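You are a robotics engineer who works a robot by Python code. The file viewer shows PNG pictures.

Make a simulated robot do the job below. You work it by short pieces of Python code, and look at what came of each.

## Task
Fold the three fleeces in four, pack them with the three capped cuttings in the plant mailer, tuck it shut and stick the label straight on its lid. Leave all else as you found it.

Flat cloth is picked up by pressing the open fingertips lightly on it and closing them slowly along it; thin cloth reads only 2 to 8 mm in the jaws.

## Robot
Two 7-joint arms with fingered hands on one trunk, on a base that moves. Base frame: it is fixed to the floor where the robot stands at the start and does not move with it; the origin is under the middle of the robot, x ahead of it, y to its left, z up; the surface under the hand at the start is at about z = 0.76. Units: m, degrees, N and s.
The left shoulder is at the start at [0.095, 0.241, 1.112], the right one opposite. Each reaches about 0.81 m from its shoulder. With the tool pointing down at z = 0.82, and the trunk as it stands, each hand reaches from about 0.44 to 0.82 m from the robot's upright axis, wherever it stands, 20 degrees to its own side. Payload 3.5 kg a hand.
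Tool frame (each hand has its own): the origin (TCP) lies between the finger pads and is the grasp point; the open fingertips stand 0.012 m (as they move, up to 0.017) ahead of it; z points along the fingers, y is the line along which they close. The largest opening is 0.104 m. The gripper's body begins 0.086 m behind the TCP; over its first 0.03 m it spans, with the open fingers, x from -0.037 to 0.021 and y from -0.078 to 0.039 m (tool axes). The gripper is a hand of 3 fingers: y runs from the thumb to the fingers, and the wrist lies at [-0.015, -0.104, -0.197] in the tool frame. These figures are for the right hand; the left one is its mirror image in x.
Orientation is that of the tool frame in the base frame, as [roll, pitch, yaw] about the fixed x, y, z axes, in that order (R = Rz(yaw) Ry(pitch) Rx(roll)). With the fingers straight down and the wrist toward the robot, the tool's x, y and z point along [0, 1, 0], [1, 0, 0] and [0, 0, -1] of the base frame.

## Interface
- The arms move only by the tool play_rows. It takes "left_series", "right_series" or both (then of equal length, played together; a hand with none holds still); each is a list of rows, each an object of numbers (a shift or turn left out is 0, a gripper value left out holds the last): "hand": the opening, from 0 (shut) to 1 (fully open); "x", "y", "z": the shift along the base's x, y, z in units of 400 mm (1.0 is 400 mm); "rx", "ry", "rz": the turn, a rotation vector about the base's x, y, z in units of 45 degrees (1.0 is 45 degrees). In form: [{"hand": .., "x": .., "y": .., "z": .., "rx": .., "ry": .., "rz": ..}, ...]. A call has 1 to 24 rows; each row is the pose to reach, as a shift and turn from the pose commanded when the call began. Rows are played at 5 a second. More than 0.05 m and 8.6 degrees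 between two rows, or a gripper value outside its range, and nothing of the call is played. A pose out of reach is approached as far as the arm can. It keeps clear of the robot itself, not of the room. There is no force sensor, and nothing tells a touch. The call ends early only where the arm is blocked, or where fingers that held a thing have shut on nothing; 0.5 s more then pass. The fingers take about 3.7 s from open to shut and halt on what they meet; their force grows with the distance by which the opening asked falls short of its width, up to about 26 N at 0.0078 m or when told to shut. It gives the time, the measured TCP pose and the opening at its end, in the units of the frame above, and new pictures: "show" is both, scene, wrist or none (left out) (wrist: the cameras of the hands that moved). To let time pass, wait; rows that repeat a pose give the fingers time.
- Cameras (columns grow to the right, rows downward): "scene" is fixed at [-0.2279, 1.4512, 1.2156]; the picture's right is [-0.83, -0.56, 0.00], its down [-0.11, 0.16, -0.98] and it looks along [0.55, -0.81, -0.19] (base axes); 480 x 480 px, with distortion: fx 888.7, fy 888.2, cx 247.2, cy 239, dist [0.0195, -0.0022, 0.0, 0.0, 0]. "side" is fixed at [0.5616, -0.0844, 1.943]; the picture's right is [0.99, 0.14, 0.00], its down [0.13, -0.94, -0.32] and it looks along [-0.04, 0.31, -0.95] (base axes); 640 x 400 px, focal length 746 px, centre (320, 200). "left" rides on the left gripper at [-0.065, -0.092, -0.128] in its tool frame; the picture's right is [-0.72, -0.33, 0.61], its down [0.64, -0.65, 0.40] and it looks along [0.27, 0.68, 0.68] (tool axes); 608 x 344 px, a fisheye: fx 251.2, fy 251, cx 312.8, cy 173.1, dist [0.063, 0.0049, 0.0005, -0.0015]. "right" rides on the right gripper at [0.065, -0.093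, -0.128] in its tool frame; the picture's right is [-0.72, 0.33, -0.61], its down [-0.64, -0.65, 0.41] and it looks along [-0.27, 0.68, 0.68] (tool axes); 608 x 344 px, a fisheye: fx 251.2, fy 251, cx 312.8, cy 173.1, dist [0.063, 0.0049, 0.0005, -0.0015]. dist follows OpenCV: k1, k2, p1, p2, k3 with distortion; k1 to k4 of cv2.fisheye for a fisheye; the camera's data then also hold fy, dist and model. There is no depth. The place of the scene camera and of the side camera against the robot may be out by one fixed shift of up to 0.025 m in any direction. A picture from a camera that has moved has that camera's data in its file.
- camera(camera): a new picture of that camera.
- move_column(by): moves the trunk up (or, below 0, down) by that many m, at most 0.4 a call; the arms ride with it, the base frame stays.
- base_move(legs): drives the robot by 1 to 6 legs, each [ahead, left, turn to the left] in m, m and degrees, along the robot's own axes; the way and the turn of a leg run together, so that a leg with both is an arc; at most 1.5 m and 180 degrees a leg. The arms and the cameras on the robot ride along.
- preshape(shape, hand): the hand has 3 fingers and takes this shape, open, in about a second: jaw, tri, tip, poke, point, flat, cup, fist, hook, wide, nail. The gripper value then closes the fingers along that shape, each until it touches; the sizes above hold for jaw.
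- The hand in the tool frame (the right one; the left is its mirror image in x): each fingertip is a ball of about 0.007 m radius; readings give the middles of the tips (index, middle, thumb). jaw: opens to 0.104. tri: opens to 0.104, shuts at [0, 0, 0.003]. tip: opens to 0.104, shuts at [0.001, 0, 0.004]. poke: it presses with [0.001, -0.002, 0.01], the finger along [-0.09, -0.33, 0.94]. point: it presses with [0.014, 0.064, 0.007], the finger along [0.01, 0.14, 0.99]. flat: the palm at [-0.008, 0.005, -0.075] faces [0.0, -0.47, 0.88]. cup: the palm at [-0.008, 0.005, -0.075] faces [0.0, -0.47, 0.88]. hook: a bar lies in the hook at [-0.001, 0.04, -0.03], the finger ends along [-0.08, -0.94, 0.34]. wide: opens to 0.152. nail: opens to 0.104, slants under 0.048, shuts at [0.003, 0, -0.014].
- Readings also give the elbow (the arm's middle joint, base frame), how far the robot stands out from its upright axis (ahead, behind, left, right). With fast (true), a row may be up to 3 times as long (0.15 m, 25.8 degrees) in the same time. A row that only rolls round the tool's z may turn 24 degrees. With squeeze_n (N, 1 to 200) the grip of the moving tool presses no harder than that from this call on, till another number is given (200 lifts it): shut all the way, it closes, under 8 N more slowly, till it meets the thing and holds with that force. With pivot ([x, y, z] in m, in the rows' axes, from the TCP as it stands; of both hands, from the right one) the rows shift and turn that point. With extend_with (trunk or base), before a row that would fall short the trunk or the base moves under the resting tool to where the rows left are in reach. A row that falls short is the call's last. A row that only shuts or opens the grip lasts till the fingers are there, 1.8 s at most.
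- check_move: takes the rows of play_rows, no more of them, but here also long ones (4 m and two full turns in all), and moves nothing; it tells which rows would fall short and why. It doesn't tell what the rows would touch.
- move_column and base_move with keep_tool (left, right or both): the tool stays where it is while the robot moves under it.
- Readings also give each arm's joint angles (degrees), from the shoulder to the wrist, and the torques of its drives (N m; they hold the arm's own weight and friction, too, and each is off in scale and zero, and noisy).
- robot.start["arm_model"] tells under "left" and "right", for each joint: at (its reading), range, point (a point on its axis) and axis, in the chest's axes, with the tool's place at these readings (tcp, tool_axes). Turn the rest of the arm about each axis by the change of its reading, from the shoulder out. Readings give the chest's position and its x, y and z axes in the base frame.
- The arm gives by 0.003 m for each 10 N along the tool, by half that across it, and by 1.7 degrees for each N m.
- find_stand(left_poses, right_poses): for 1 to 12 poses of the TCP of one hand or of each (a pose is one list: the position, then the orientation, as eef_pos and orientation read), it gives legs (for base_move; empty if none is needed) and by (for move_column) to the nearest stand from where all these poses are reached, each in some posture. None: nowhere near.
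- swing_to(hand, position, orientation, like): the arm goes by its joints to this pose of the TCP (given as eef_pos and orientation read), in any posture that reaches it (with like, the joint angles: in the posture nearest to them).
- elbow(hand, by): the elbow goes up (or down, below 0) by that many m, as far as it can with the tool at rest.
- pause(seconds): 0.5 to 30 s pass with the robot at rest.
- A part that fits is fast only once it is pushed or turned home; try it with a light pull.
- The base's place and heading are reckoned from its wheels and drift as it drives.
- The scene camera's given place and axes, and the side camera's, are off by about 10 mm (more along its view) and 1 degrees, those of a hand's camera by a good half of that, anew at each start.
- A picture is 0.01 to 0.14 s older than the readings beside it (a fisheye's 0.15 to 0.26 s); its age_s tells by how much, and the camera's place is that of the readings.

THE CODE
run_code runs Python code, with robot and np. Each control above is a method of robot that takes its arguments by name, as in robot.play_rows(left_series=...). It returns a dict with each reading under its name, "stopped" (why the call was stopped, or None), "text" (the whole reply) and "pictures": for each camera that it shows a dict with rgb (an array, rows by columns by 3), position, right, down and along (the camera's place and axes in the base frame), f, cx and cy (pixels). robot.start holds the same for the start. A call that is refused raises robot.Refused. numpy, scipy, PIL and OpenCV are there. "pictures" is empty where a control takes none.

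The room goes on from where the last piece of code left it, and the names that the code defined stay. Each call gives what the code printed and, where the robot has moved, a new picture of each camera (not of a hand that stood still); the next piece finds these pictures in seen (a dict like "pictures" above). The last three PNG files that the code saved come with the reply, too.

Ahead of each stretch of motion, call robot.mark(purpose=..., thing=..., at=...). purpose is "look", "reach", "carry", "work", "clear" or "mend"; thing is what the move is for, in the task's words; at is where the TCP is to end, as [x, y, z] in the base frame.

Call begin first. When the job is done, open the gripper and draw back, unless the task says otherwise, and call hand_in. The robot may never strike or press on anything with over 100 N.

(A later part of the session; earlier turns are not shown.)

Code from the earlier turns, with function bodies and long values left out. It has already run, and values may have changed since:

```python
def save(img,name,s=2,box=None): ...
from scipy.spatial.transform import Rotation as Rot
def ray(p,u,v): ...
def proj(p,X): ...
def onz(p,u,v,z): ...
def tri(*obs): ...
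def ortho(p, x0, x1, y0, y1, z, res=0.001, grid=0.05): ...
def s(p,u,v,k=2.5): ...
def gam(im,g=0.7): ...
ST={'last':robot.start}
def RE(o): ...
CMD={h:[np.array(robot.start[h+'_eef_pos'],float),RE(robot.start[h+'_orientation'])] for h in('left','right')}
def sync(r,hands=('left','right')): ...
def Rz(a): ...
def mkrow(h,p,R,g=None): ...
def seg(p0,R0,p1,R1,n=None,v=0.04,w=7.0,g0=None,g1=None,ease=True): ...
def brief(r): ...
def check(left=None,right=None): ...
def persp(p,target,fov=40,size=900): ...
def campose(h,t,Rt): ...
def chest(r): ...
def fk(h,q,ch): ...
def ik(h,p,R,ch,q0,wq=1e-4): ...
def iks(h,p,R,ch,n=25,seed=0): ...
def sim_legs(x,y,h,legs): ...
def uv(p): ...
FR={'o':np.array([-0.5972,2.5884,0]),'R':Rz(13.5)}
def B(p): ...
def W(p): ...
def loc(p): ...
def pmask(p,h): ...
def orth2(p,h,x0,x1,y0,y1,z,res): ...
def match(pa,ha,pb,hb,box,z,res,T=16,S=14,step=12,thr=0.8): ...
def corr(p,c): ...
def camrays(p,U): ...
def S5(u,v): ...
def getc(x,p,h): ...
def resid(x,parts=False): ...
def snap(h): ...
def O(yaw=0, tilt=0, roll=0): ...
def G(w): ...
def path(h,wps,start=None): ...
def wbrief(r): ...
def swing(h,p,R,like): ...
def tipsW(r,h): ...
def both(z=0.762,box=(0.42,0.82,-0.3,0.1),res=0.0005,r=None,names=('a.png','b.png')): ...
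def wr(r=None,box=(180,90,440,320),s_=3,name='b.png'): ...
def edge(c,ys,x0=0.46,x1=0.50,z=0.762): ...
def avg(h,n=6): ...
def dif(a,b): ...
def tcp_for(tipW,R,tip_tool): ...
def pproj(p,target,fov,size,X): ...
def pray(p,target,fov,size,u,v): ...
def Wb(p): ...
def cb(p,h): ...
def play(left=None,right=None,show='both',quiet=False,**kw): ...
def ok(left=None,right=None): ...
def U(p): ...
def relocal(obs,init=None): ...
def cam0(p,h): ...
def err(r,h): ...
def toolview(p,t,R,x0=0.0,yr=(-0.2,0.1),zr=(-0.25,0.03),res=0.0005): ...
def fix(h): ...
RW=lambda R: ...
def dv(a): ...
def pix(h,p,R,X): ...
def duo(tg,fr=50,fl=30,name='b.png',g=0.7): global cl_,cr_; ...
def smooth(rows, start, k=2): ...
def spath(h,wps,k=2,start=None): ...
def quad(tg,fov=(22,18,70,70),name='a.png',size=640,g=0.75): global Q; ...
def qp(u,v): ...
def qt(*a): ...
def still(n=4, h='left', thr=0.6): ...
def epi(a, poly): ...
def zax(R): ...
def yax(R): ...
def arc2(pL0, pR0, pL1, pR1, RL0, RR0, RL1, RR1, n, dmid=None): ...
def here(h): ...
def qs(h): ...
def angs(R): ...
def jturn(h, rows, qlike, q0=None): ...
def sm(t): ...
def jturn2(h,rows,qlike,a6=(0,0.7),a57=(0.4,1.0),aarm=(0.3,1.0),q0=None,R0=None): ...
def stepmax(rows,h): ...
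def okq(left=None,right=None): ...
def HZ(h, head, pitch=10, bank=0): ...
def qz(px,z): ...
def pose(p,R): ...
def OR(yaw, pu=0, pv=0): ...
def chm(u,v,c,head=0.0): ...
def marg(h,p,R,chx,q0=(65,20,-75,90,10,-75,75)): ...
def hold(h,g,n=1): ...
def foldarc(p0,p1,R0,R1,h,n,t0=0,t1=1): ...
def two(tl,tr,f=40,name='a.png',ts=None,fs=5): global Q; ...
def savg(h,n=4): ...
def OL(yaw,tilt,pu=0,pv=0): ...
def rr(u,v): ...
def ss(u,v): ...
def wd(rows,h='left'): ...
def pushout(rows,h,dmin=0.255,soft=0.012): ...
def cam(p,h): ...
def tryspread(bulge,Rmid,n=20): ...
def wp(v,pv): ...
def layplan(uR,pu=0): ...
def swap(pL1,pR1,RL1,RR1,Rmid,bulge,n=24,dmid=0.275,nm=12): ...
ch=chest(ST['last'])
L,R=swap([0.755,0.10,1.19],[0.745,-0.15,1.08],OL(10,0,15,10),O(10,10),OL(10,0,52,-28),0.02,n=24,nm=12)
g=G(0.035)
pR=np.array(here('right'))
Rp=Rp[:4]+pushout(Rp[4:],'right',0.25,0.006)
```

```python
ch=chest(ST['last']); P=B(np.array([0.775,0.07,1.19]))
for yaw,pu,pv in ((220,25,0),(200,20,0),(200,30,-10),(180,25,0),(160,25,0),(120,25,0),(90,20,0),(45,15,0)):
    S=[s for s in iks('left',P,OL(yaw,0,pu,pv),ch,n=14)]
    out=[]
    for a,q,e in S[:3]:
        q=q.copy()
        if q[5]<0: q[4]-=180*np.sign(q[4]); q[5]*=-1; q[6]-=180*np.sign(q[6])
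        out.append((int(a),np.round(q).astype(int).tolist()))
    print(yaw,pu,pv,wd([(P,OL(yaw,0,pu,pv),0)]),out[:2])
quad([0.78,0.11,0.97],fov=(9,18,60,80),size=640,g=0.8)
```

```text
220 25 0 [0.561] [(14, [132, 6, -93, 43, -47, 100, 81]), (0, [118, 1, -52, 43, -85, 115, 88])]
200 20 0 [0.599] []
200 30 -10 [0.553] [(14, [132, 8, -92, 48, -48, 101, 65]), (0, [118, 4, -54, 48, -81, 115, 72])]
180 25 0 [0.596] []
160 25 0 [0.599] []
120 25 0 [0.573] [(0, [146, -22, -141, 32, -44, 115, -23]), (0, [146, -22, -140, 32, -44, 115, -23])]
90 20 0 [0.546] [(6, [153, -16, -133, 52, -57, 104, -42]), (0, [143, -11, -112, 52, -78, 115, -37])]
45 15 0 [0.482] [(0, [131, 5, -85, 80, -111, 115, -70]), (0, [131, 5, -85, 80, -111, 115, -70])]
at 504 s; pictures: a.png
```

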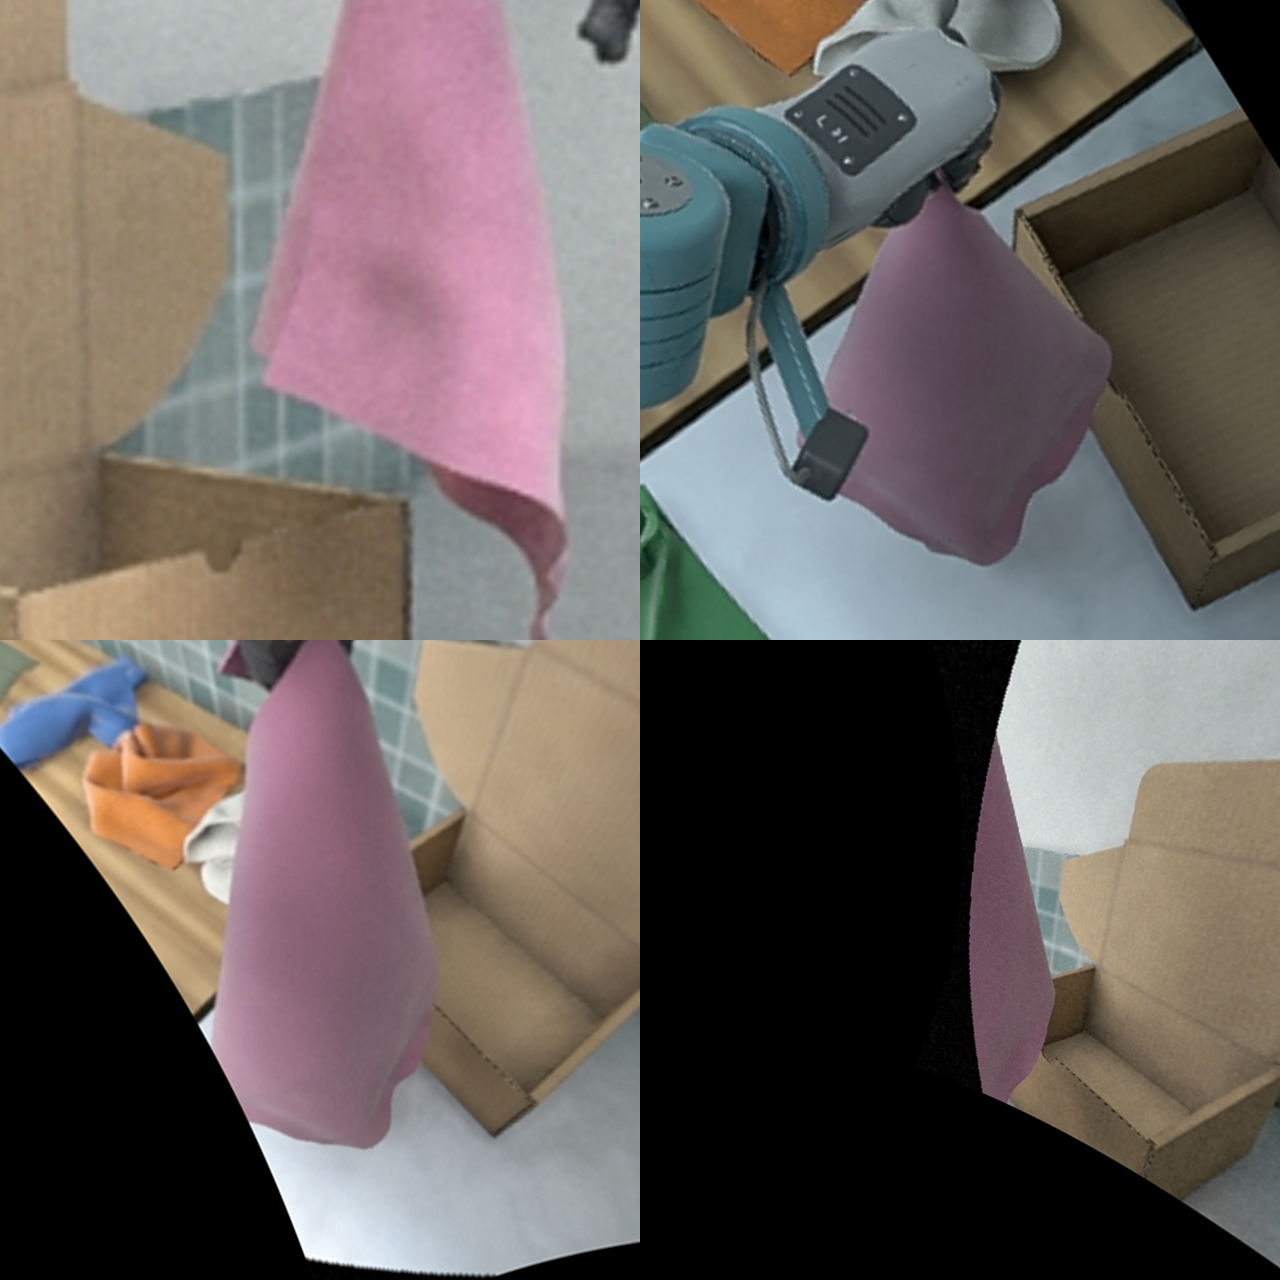

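```python
def UZ(head,pitch,bank=0): return HZ('left',head,pitch,bank)*Rot.from_euler('z',180,degrees=True)
P=np.array([0.77,0.08,1.19])
for hd,pt in ((-10,25),(-20,25),(-20,35),(-30,25),(-10,35)):
    Rr=UZ(hd,pt); 
    rows=path('left',[dict(p=P,R=Rr,n=20)]); q=qs('left')
    for p,R_,g in rows: q,e=ik('left',p,R_,ch,q)
    print(hd,pt,np.round(q),round(e,4),np.round(W(fk('left',q,ch)[2][3]),2),wd(rows).min(),stepmax(rows,'left')[0],okq(rows,None)[0])
```

```text
-10 25 [117.  46. -78. 116.  76. -43. -38.] 0.0 [0.52 0.46 1.2 ] 0.332 6.9 True
-20 25 [112.  47. -73. 111.  95. -41. -62.] 0.0 [0.52 0.47 1.18] 0.329 7.4 True
-20 35 [107.  40. -62. 104.  98. -57. -62.] 0.0 [0.55 0.44 1.17] 0.349 7.3 True
-30 25 [104.  45. -64. 105. 110. -47. -84.] 0.0 [0.53 0.46 1.16] 0.327 7.9 True
-10 35 [112.  40. -67. 109.  86. -56. -44.] 0.0 [0.54 0.44 1.19] 0.353 6.8 True
at 504 s; pictures: scene, side
```

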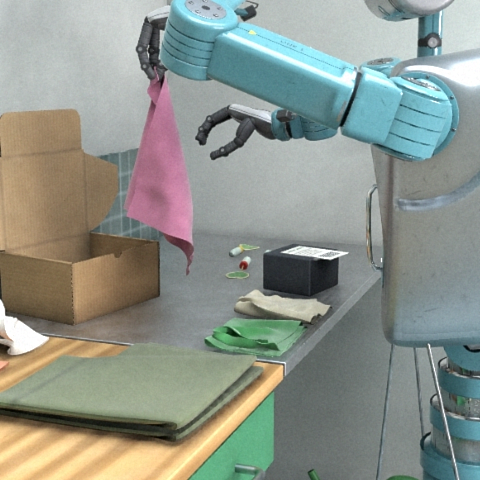

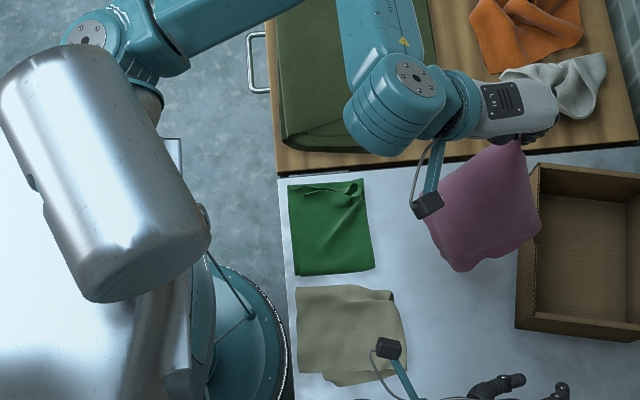

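```python
Lp=path('left',[dict(p=P,R=UZ(-15,15),n=21)]); print(stepmax(Lp,'left'))
if ok(Lp,None):
    robot.mark(purpose='work',thing='pink fleece',at=list(B(P)))
    r=play(Lp,None,show='none',quiet=True); wbrief(r); print(qs('left'))
    still(10,'left')
    quad([0.77,0.08,1.0],fov=(17,18,100,80),size=640,g=0.8)
```

```text
(7.0, np.float64(0.001))
  left W [0.7704 0.0803 1.1886] err [ 0.0003  0.0004 -0.0014] w 0.0 tips [[-0.0087, 0.0017, 0.0046], [0.0105, 0.0034, 0.0051], [0.002, -0.004, 0.0035]] tq [11.8, -2.45, 5.71, -2.12, -0.19, 0.48, 0.06] elb [0.49 0.48 1.24]
  right W [ 0.7679 -0.1591  1.0466] err [ 0.0003 -0.0007 -0.0013] w 0.0352 tips [[0.0059, 0.0247, 0.0042], [-0.0105, 0.0248, 0.0042], [-0.0001, -0.0255, 0.004]] tq [8.84, -1.54, 5.95, 0.4, -0.67, -0.3, 0.02] elb [ 0.49 -0.46  1.17]
[ 132.3   49.7 -102.6  120.4   63.2  -19.4  -29.2]
diff 3.1 None | diff 9.3 None | diff 9.4 None | diff 11.6 None | diff 8.2 None | diff 2.4 None | diff 10.5 None | diff 15.1 None | diff 13.6 None |
at 509 s; pictures: scene, left, side, a.png
```

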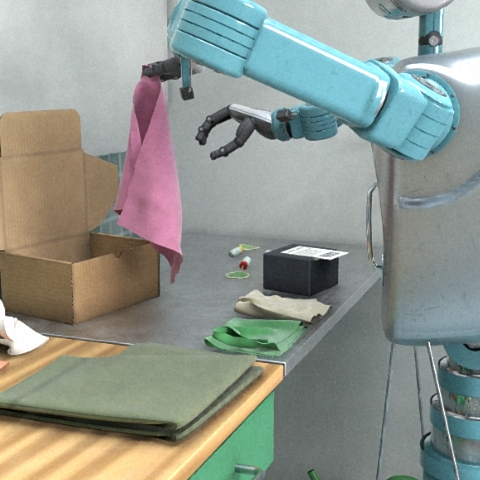

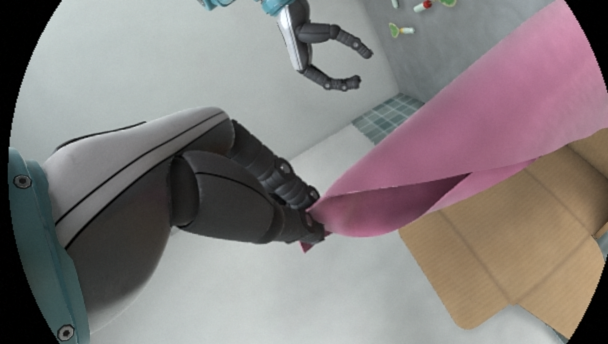

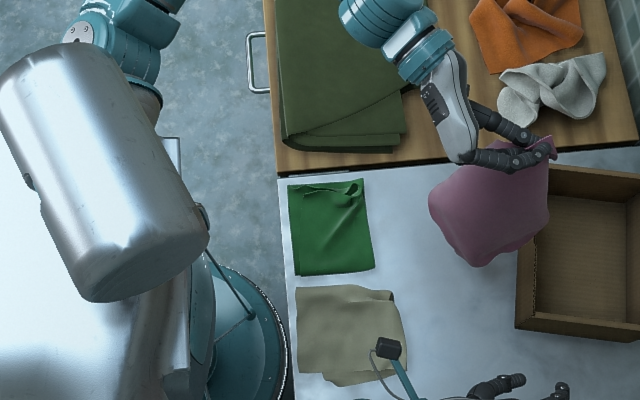

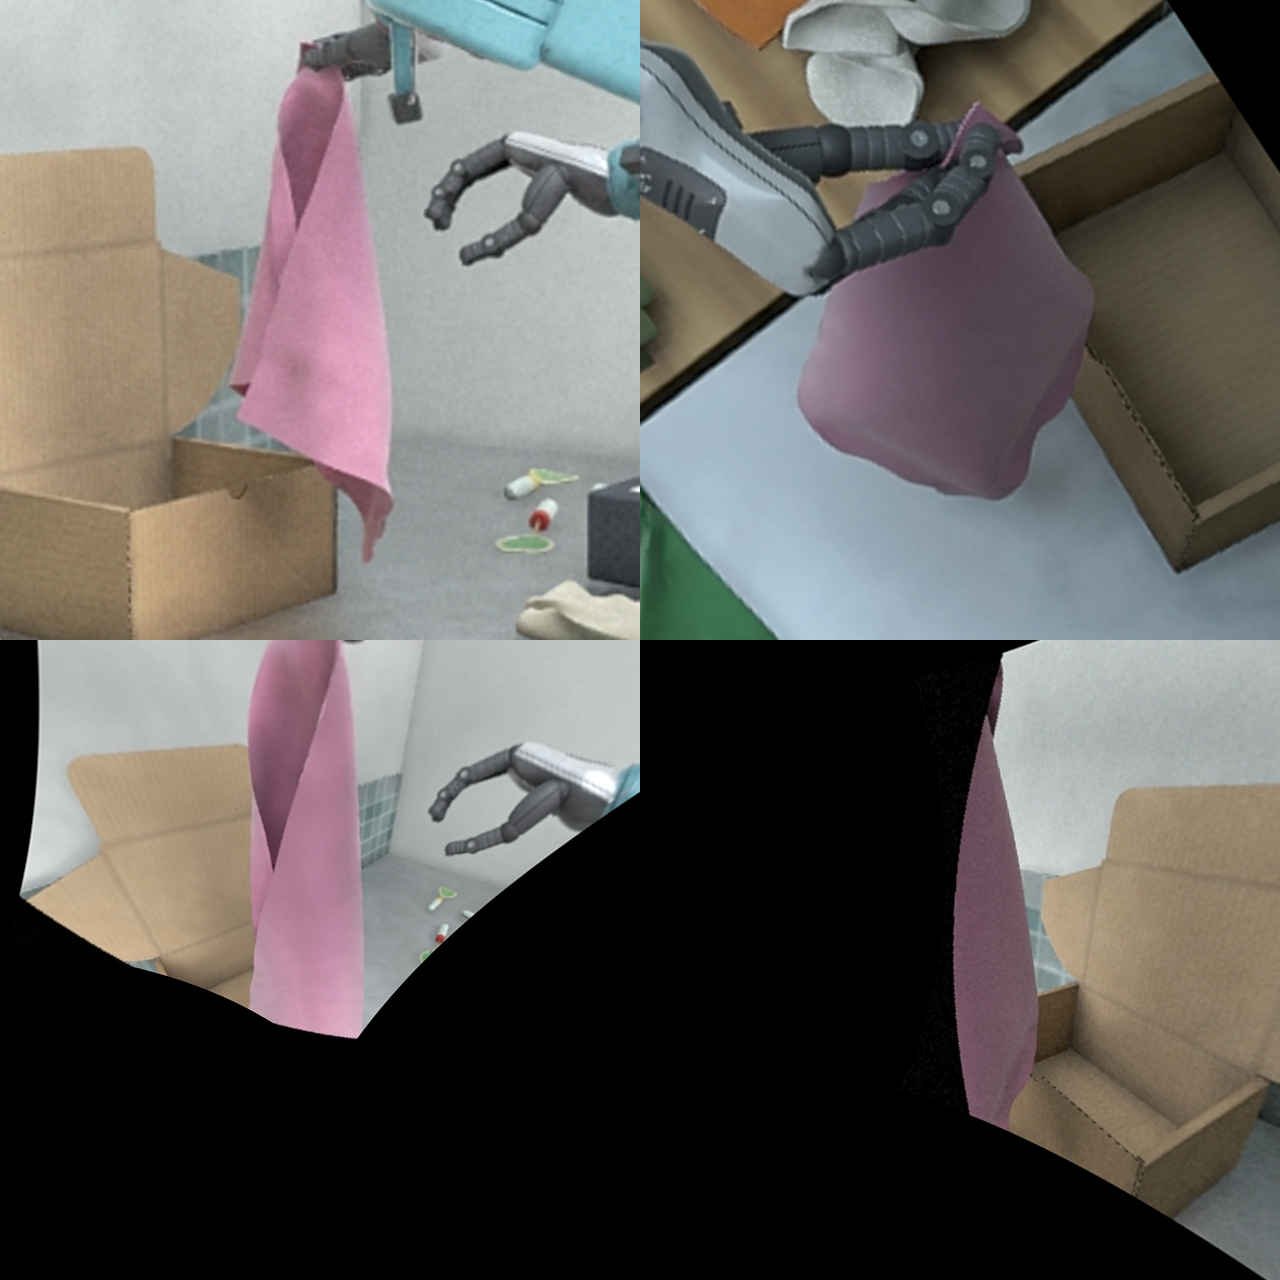

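```python
q=qs('left'); like=q.copy(); like[4]-=180; like[5]*=-1; like[6]+=180; print(like)
robot.mark(purpose='work',thing='pink fleece',at=list(B(P)))
r=swing('left',P,UZ(-15,15),like); wbrief(r); print(qs('left'))
ch=chest(ST['last'])
for Rr in (OL(-160,0,35,-10),OL(-170,0,40,-10)):
    Lp=path('left',[dict(p=(0.765,0.09,1.19),R=Rr,n=16)]); qq=qs('left')
    for p,R_,g in Lp: qq,e=ik('left',p,R_,ch,qq)
    print(np.round(qq),round(e,4),wd(Lp).max(),stepmax(Lp,'left')[0],okq(Lp,None))
```

```text
[ 132.3   49.7 -102.6  120.4 -116.8   19.4  150.8]
swing None
  left W [0.7703 0.0804 1.1896] err [0. 0. 0.] w 0.0 tips [[-0.0087, 0.0017, 0.0046], [0.0089, 0.003, 0.0066], [0.002, -0.004, 0.0035]] tq [10.97, -2.38, 6.06, -2.65, -0.34, -0.61, 0.03] elb [0.49 0.48 1.24]
  right W [ 0.7677 -0.159   1.0467] err [ 0.0001 -0.0006 -0.0012] w 0.0352 tips [[0.0059, 0.0247, 0.0042], [-0.0105, 0.0248, 0.0042], [-0.0001, -0.0255, 0.004]] tq [8.85, -1.11, 5.45, 0.28, -0.66, -0.29, 0.06] elb [ 0.49 -0.46  1.17]
[ 131.    49.9 -100.5  120.4 -116.1   20.6  149.6]
[134.  17. -92.  63. -50.  94.  69.] 0.0 0.524 5.0 (True, '')
[136.  17. -94.  67. -54.  93.  63.] 0.0 0.514 5.5 (True, '')
at 515 s; pictures: scene, side
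```

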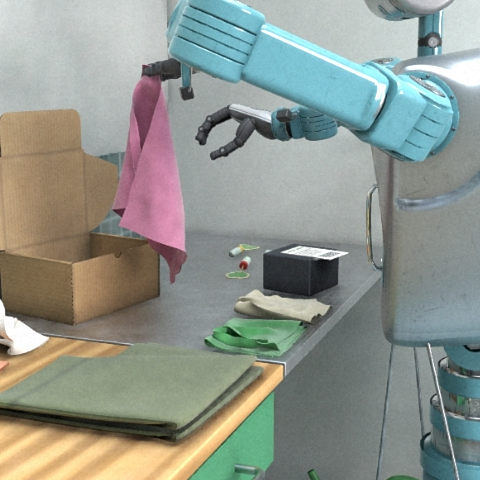

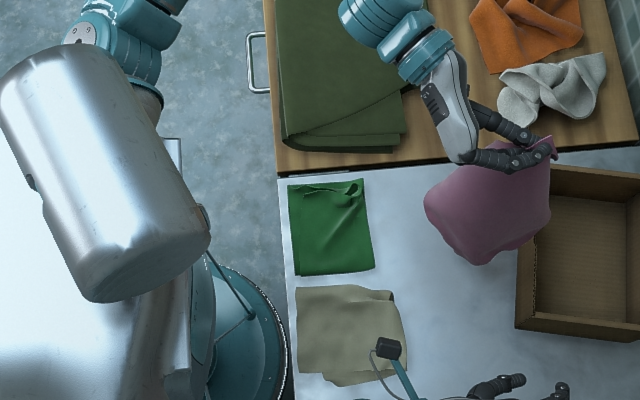

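```python
def track(h,rows,q=None,chx=None):
    chx=chest(ST['last']) if chx is None else chx; q=qs(h) if q is None else q; out=[]
    for p,R_,g in rows:
        q,e=ik(h,p,R_,chx,q); pts=fk(h,q,chx)[2]; out.append((q.copy(),e,W(pts[3]),W(pts[5])))
    return out
Lp=path('left',[dict(p=(0.765,0.09,1.25),R=OL(-165,0,38,-8),n=18)])
Rp=pushout(spath('right',[dict(p=(0.73,-0.10,1.01),R=HZ('right',55,30),n=8),dict(p=(0.685,-0.035,0.985),R=HZ('right',45,10),n=8)],k=2),'right',0.25,0.006)
print(wd(Lp).max(),stepmax(Lp,'left')[0],stepmax(Rp,'right'),okq(Lp,Rp))
for t in track('right',Rp+path('right',[dict(p=(0.735,0.04,0.975),n=3)],start=Rp[-1]))[::2]: print(np.round(t[0]),round(t[1],4),np.round(t[2],2),np.round(t[3],2))
print(check(None,Rp)[:900])
```

```text
0.554 4.8 (5.0, np.float64(0.012)) (True, '')
[ 115.   57. -113.  140.    5.  -78.  138.] 0.0 [ 0.49 -0.46  1.17] [ 0.56 -0.19  1.1 ]
[ 113.   57. -111.  140.    9.  -76.  144.] 0.0 [ 0.49 -0.45  1.16] [ 0.55 -0.19  1.1 ]
[ 111.   57. -109.  140.   12.  -73.  151.] 0.0 [ 0.49 -0.45  1.16] [ 0.55 -0.19  1.1 ]
[ 108.   57. -107.  141.   14.  -70.  158.] 0.0 [ 0.49 -0.45  1.15] [ 0.55 -0.18  1.1 ]
[ 104.   55. -106.  141.    9.  -72.  166.] 0.0 [ 0.51 -0.44  1.13] [ 0.55 -0.17  1.08]
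[  96.   49. -105.  141.   -0.  -80.  172.] 0.0 [ 0.52 -0.43  1.11] [ 0.53 -0.15  1.05]
[ 84.  44. -99. 141. -11. -88. 172.] 0.0 [ 0.53 -0.4   1.06] [ 0.51 -0.13  1.03]
[ 75.  39. -98. 141. -22. -95. 172.] 0.0 [ 0.53 -0.38  1.02] [ 0.49 -0.11  1.01]
[ 71.  32. -96. 136. -25. -98. 172.] 0.0 [ 0.54 -0.35  1.  ] [ 0.49 -0.07  1.  ]
[ 72.  22. -94. 125. -22. -96. 172.] 0.0 [ 0.56 -0.3   0.99] [ 0.52 -0.03  0.99]
every row is in reach
right fingertips at the last pose, as now bent (base frame): [[0.688, 0.102, 0.983], [0.686, 0.099, 0.967], [0.644, 0.127, 0.978]]
at 516 s; pictures: scene, side
```

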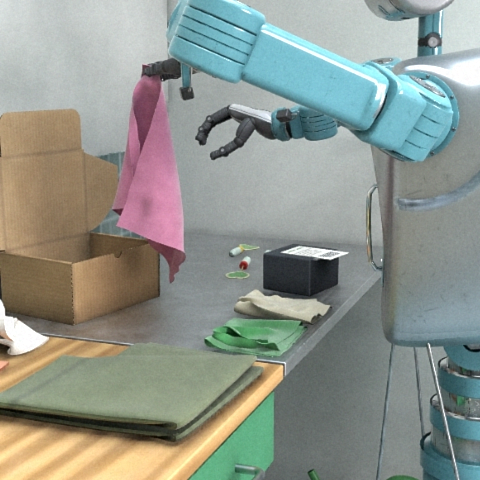

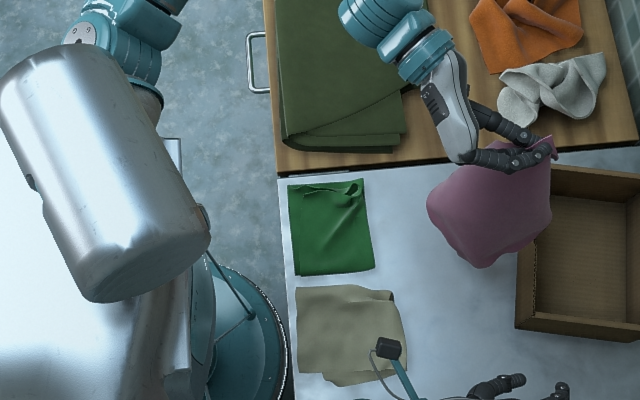

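```python
Rp=hold('right',G(0.03),3)+pushout(spath('right',[dict(p=(0.73,-0.11,1.015),R=HZ('right',58,32),n=8),dict(p=(0.685,-0.045,0.99),R=HZ('right',48,15),n=8)],k=2),'right',0.25,0.006)
if ok(Lp,Rp):
    robot.mark(purpose='reach',thing='pink fleece',at=list(Rp[-1][0]))
    r=play(Lp,Rp,show='none',quiet=True); wbrief(r); print(qs('left'),qs('right'))
    still(10,'right')
    quad([0.75,0.06,1.0],fov=(12,16,50,60),size=640,g=0.8)
```

```text
left W [0.765  0.0902 1.2503] err [-0.      0.0002  0.0003] w 0.0 tips [[-0.0087, -0.0003, 0.0033], [0.01, 0.0048, 0.0061], [0.0041, -0.0043, 0.0036]] tq [14.46, 0.82, 3.28, -2.02, 0.12, -0.13, 0.05] elb [0.53 0.28 1.33]
  right W [ 0.7049 -0.0339  0.9765] err [-0.     -0.0002 -0.0011] w 0.0271 tips [[0.0058, 0.0213, 0.0041], [-0.0109, 0.0221, 0.0035], [-0.0007, -0.0227, 0.002]] tq [8.49, 0.51, 5.13, 2.95, -0.76, 0.06, -0.03] elb [ 0.52 -0.39  1.  ]
[142.    8.2 -96.9  46.8 -47.  103.3  59.2] [ 70.   40.2 -91.2 140.8 -19.6 -90.8 166.4]
diff 61.3 None | diff 51.6 None | diff 28.8 None | diff 43.8 None | diff 37.5 None | diff 34.8 None | diff 40.6 None | diff 29.2 None | diff 34.3 None |
at 524 s; pictures: scene, right, left, side, a.png
```

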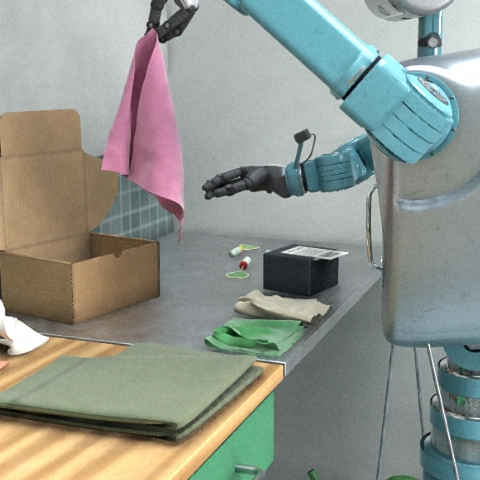

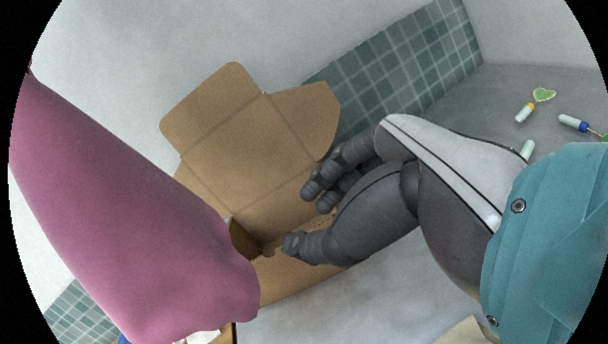

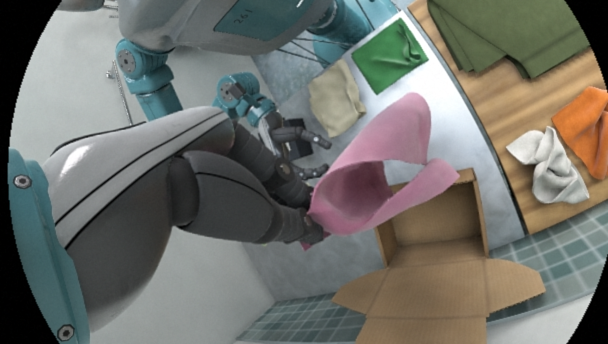

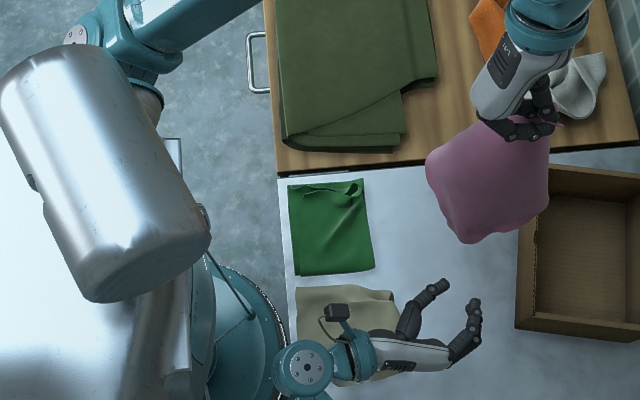

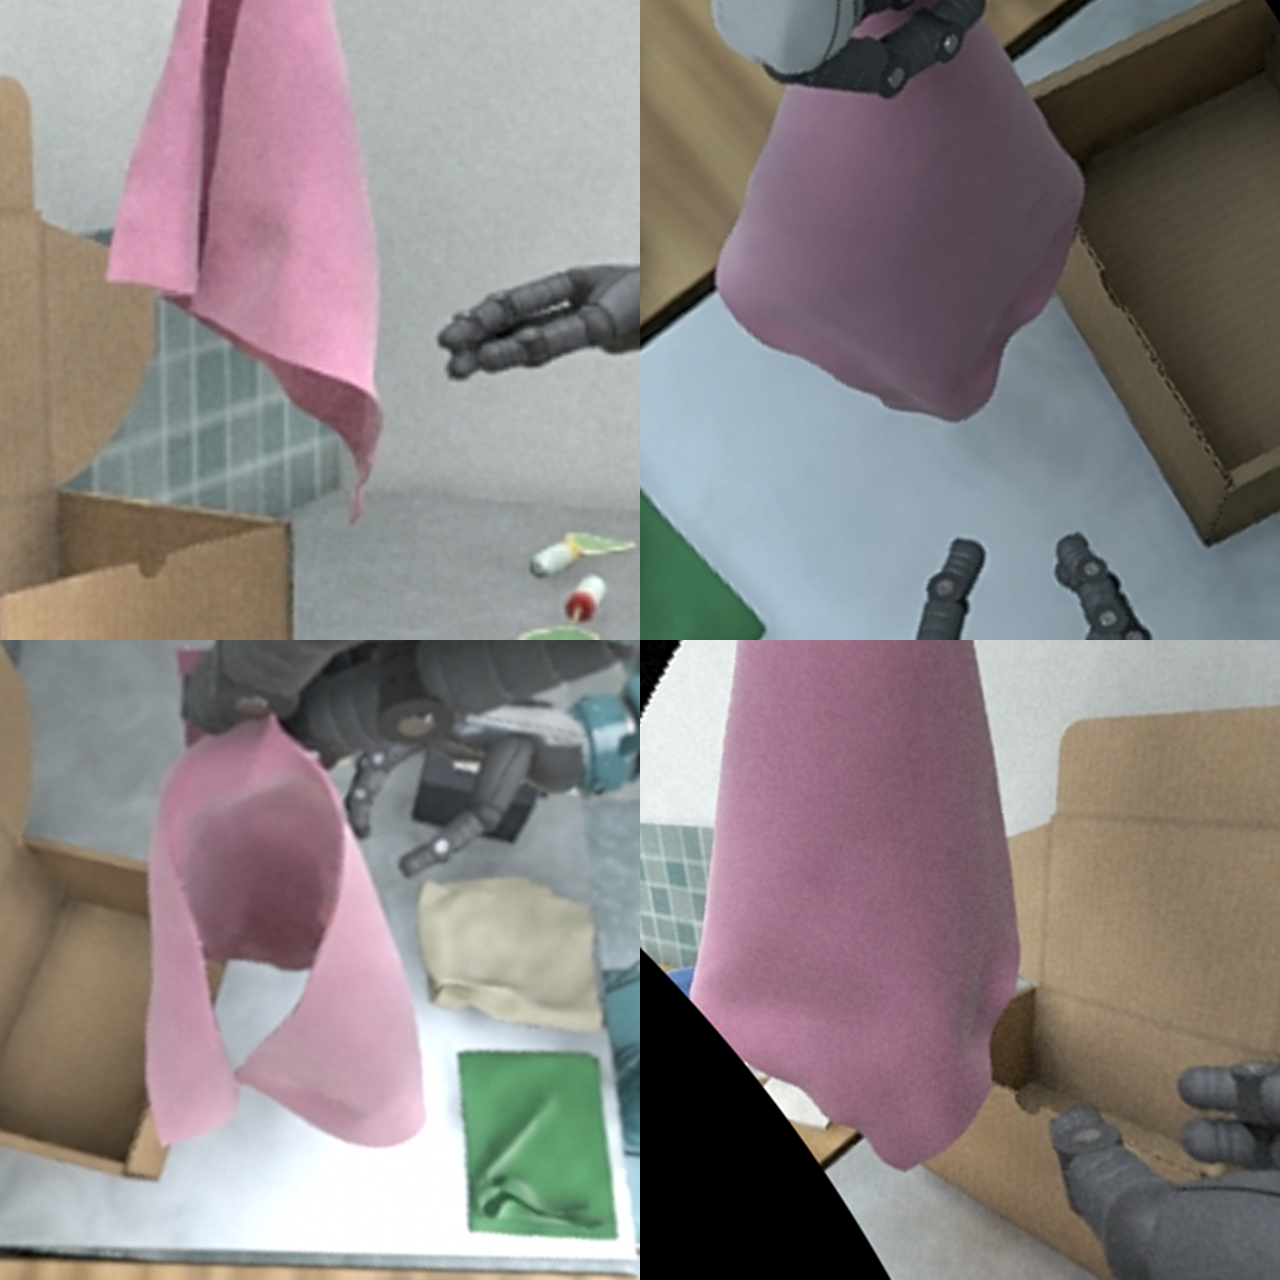

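```python
still(6,'left')
quad([0.79,0.12,1.01],fov=(7,16,24,60),size=700,g=0.9)
```

```text
diff 2.2 None | diff 9.7 None | diff 6.6 None | diff 21.3 None | diff 4.5 None |
at 525 s; pictures: a.png
```

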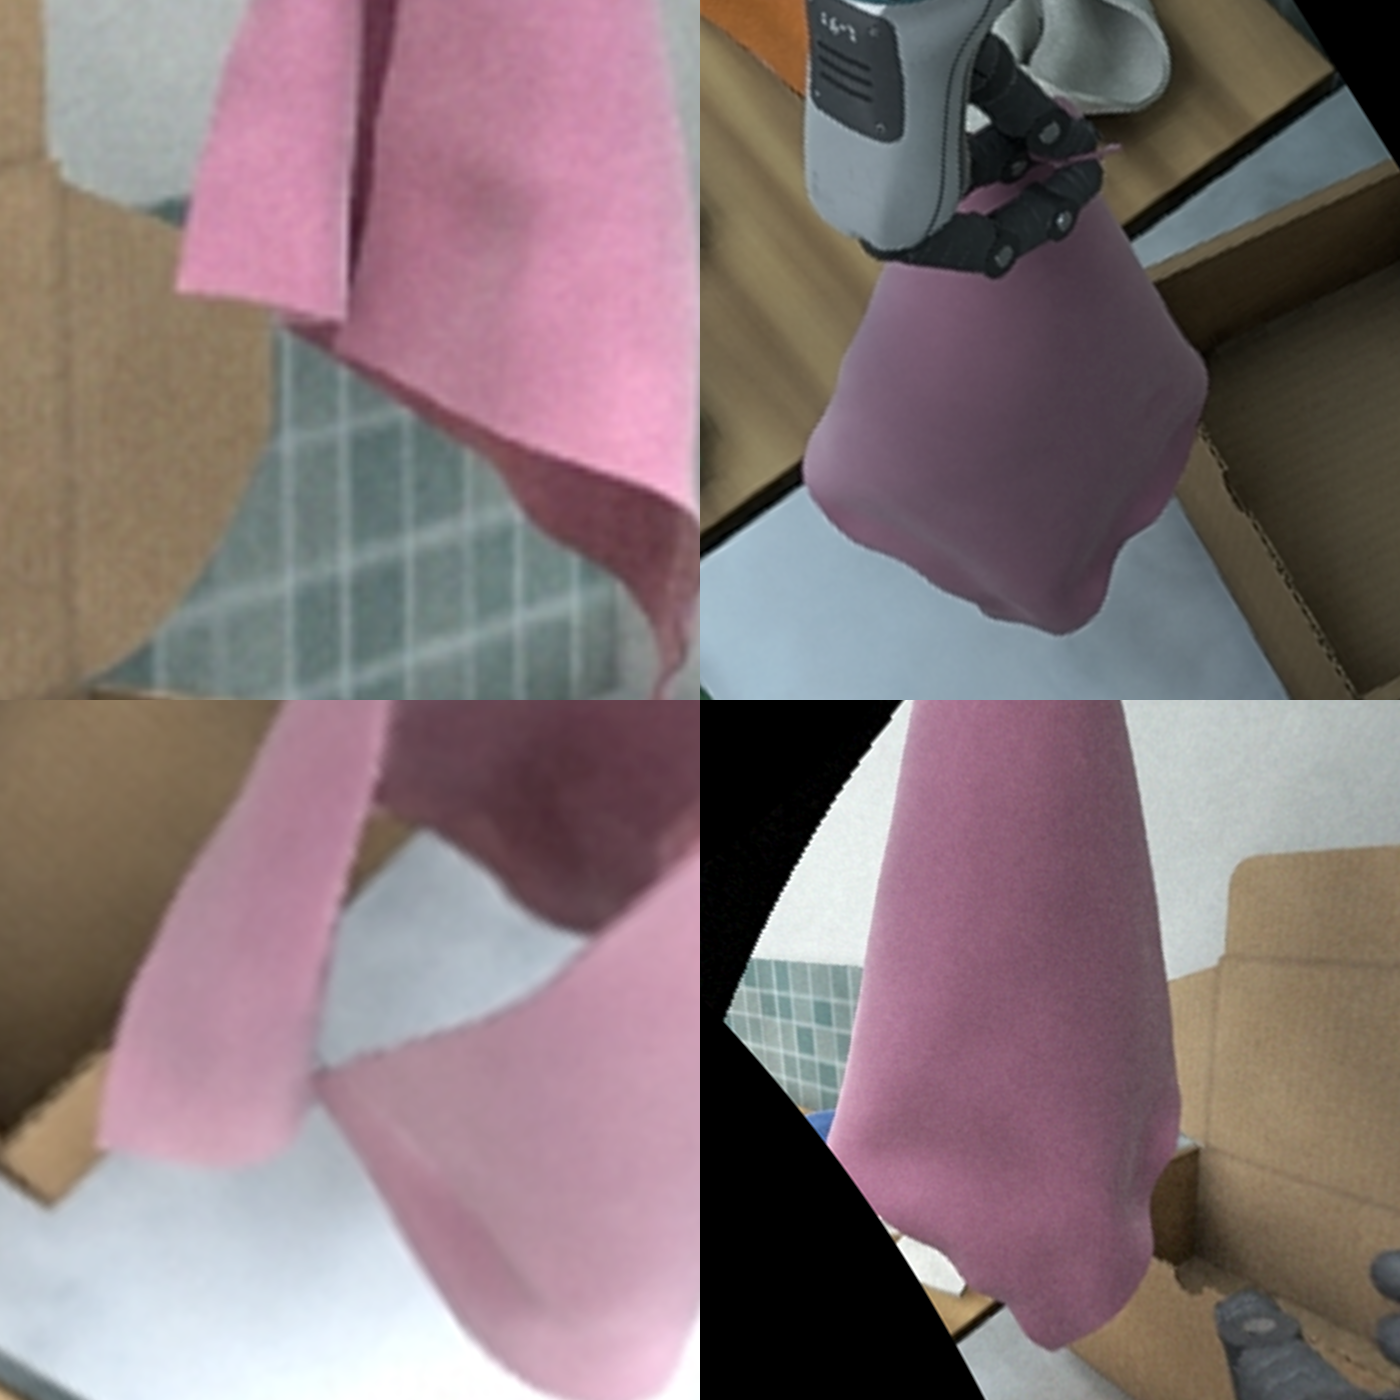

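```python
print("Q'",qt((337,348),(315,1078)))
for px in ((400,1230),(450,1310),(520,1385)):
    best=min(((qt((x,348+(x-337)*0.44),px)) for x in range(340,700,6)),key=lambda a:a[1][0]); print(px,best)
for px in ((295,1140),(240,1165),(310,1095)): print('Q',px,qt((345,320),px))
print('fold',qt((178,290),(100,1145)))
```

```text
Q' (array([0.7914, 0.129 , 1.0114]), [0.0022, 0.0022])
(400, 1230) (array([0.7595, 0.1504, 1.0086]), [0.0, 0.0])
(450, 1310) (array([0.7409, 0.1601, 1.0054]), [0.0001, 0.0001])
(520, 1385) (array([0.719 , 0.1664, 1.0002]), [0.0001, 0.0001])
Q (295, 1140) (array([0.7845, 0.1438, 1.0211]), [0.005, 0.005])
Q (240, 1165) (array([0.7867, 0.1522, 1.0225]), [0.0108, 0.0108])
Q (310, 1095) (array([0.7882, 0.1338, 1.0197]), [0.0036, 0.0036])
fold (array([0.8202, 0.1672, 1.0299]), [0.004, 0.004])
at 525 s; pictures: none, as the robot has not moved
```

```python
for P1,hd,pt in (((0.73,0.08,1.25),-80,20),((0.72,0.08,1.25),-90,20),((0.72,0.05,1.23),-100,25),((0.70,0.10,1.23),-100,20)):
    Lp=path('left',[dict(p=P1,R=UZ(hd,pt),n=16)]); t=track('left',Lp)[-1]
    print(P1,hd,np.round(t[0]),round(t[1],4),np.round(t[2],2),wd(Lp).max(),stepmax(Lp,'left')[0],okq(Lp,None))
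for hd,pt in ((100,10),(120,10),(120,0),(135,10)):
    Rp=path('right',[dict(p=(0.78,0.04,0.975),R=HZ('right',hd,pt),n=16)]); t=track('right',Rp)[-1]
    print(hd,pt,np.round(t[0]),round(t[1],4),np.round(t[2],2),okq(None,Rp))
```

```text
(0.73, 0.08, 1.25) -80 [115.  27. -74.  57. -16.  95.  38.] 0.0 [0.57 0.38 1.21] 0.553 5.0 (True, '')
(0.72, 0.08, 1.25) -90 [116.  20. -73.  45. -15. 108.  34.] 0.0 [0.58 0.34 1.22] 0.558 5.4 (True, '')
(0.72, 0.05, 1.23) -100 [123.  11. -97.  36.   0. 115.  23.] 0.0131 [0.58 0.3  1.24] 0.586 5.5 (False, 'left hand would fall short: row 13, 14, 15, 16 (row 13: joint 6 at its end (1 is at the shoulder); short by 0.003 m and 5.0 degrees; no clear posture reaches the last pos')
(0.7, 0.1, 1.23) -100 [121.  22. -93.  47.   0. 115.  23.] 0.0042 [0.58 0.35 1.23] 0.56 5.8 (False, 'left hand would fall short: row 16 (row 16: joint 6 at its end (1 is at the shoulder); short by 0.003 m and 4.0 degrees; no clear posture reaches the last pose from here;')
100 10 [ 79.  40. -86.  96. -16.   5. 172.] 0.0 [ 0.54 -0.39  1.04] (True, '')
120 10 [ 83.  31. -87.  73. -13.  40. 167.] 0.0 [ 0.57 -0.35  1.05] (True, '')
120 0 [ 73.  28. -75.  68. -14.  45. 168.] 0.0 [ 0.56 -0.33  1.01] (True, '')
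135 10 [ 86.  18. -89.  45. -11.  68. 164.] 0.0 [ 0.59 -0.28  1.06] (True, '')
at 525 s; pictures: scene, side
```

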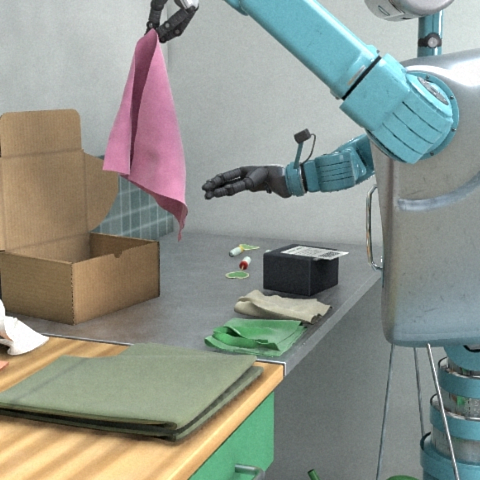

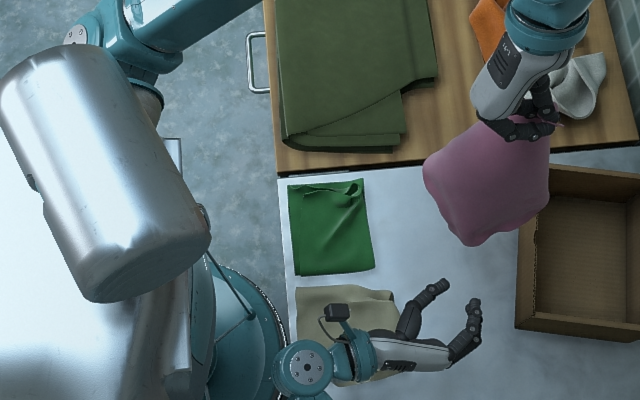

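```python
Lp=hold('left',0.0,2)+path('left',[dict(p=(0.72,0.085,1.245),R=UZ(-86,26),n=16)])
Rp=spath('right',[dict(p=(0.745,-0.075,0.98),R=HZ('right',72,14),n=6),dict(p=(0.795,-0.065,0.975),R=HZ('right',100,10),n=7)],k=2)
print(stepmax(Lp,'left'),stepmax(Rp,'right'))
if ok(Lp,Rp):
    robot.mark(purpose='reach',thing='pink fleece',at=list(Rp[-1][0]))
    r=play(Lp,Rp,show='none',quiet=True); wbrief(r); print(qs('left'),qs('right'))
    still(14,'right')
    quad([0.745,0.07,1.0],fov=(12,16,50,60),size=640,g=0.8)
```

```text
(4.8, np.float64(0.004)) (4.0, np.float64(0.01))
  left W [0.7198 0.0848 1.2452] err [-0.0001 -0.0002  0.0002] w 0.0 tips [[-0.0076, 0.0015, 0.0041], [0.0102, 0.0041, 0.0067], [0.0033, -0.003, 0.0041]] tq [15.95, -0.22, 4.19, 0.32, 0.85, -0.31, 0.02] elb [0.58 0.35 1.22]
  right W [ 0.7951 -0.0656  0.9737] err [ 0.0003 -0.0005 -0.0013] w 0.0272 tips [[0.0058, 0.0213, 0.0041], [-0.0109, 0.0221, 0.0035], [-0.0007, -0.0227, 0.002]] tq [11.47, 1.18, 6.9, 1.26, 0.35, 0.25, -0.03] elb [ 0.51 -0.43  1.07]
[117.7  22.  -75.1  48.6 -17.3 106.   38.8] [ 85.1  51.7 -93.9  91.4   9.   21.7 150.1]
diff 71.3 None | diff 107.8 None | diff 78.9 None | diff 34.2 None | diff 38.6 None | diff 52.4 None | diff 71.3 None | diff 17.6 None | diff 86.7 None | diff 57.9 None | diff 33.1 None | diff 41.5 None | diff 54.9 None |
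at 534 s; pictures: scene, right, left, side, a.png
```

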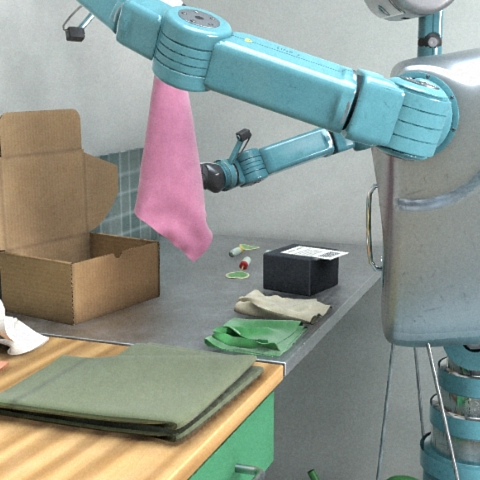

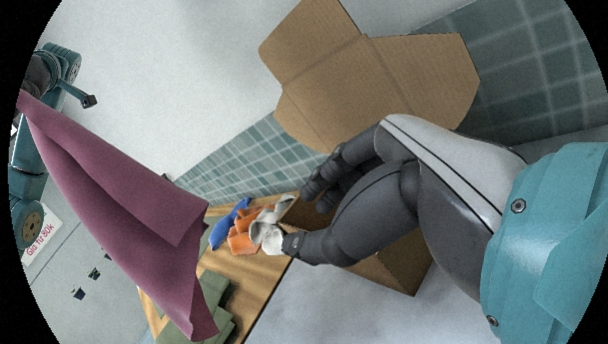

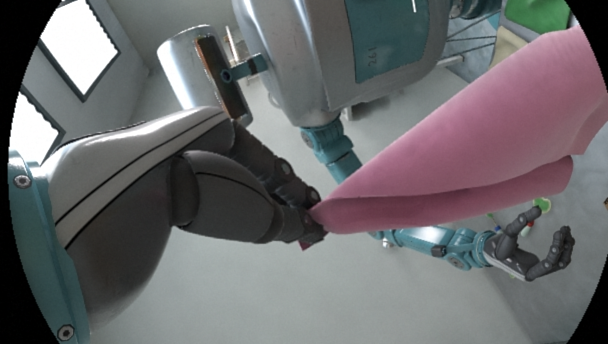

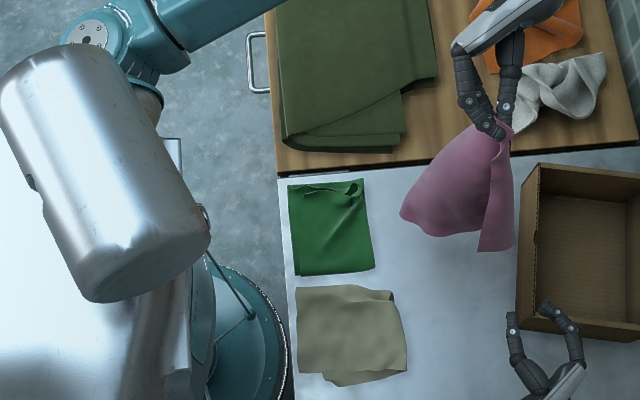

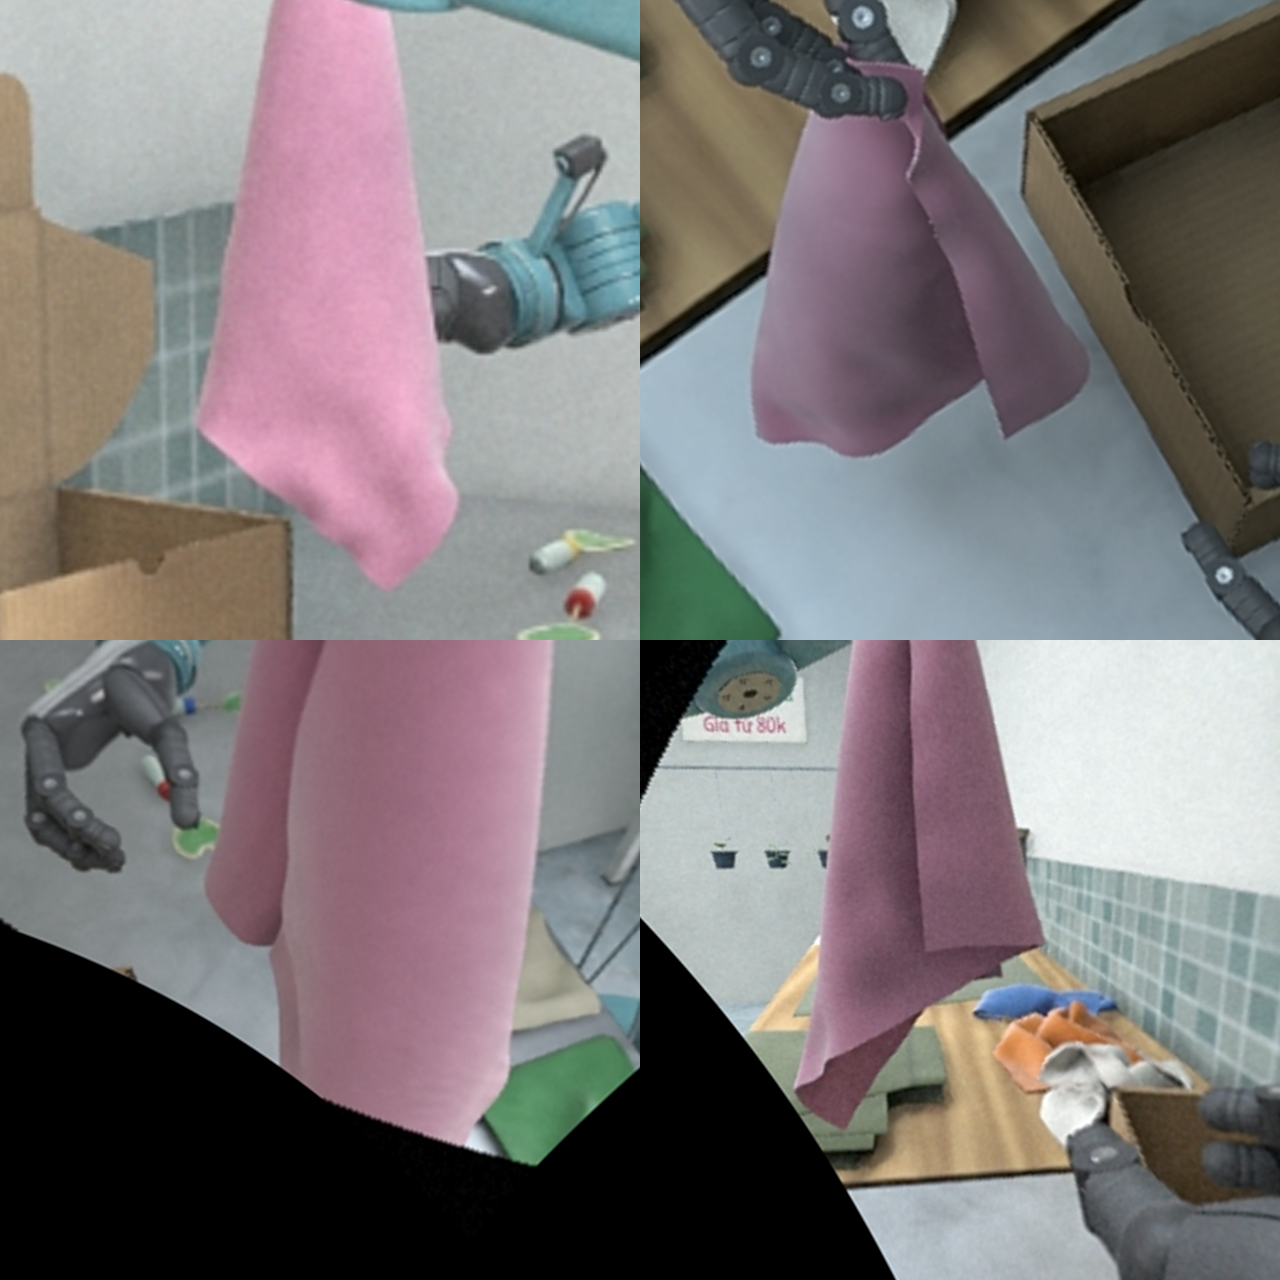

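```python
still(8,'right')
quad([0.755,0.035,1.01],fov=(7,8,30,32),size=700,g=0.7)
```

```text
diff 11.3 None | diff 9.2 None | diff 17.0 None | diff 4.4 None | diff 18.0 None | diff 10.4 None | diff 12.8 None |
at 534 s; pictures: a.png
```

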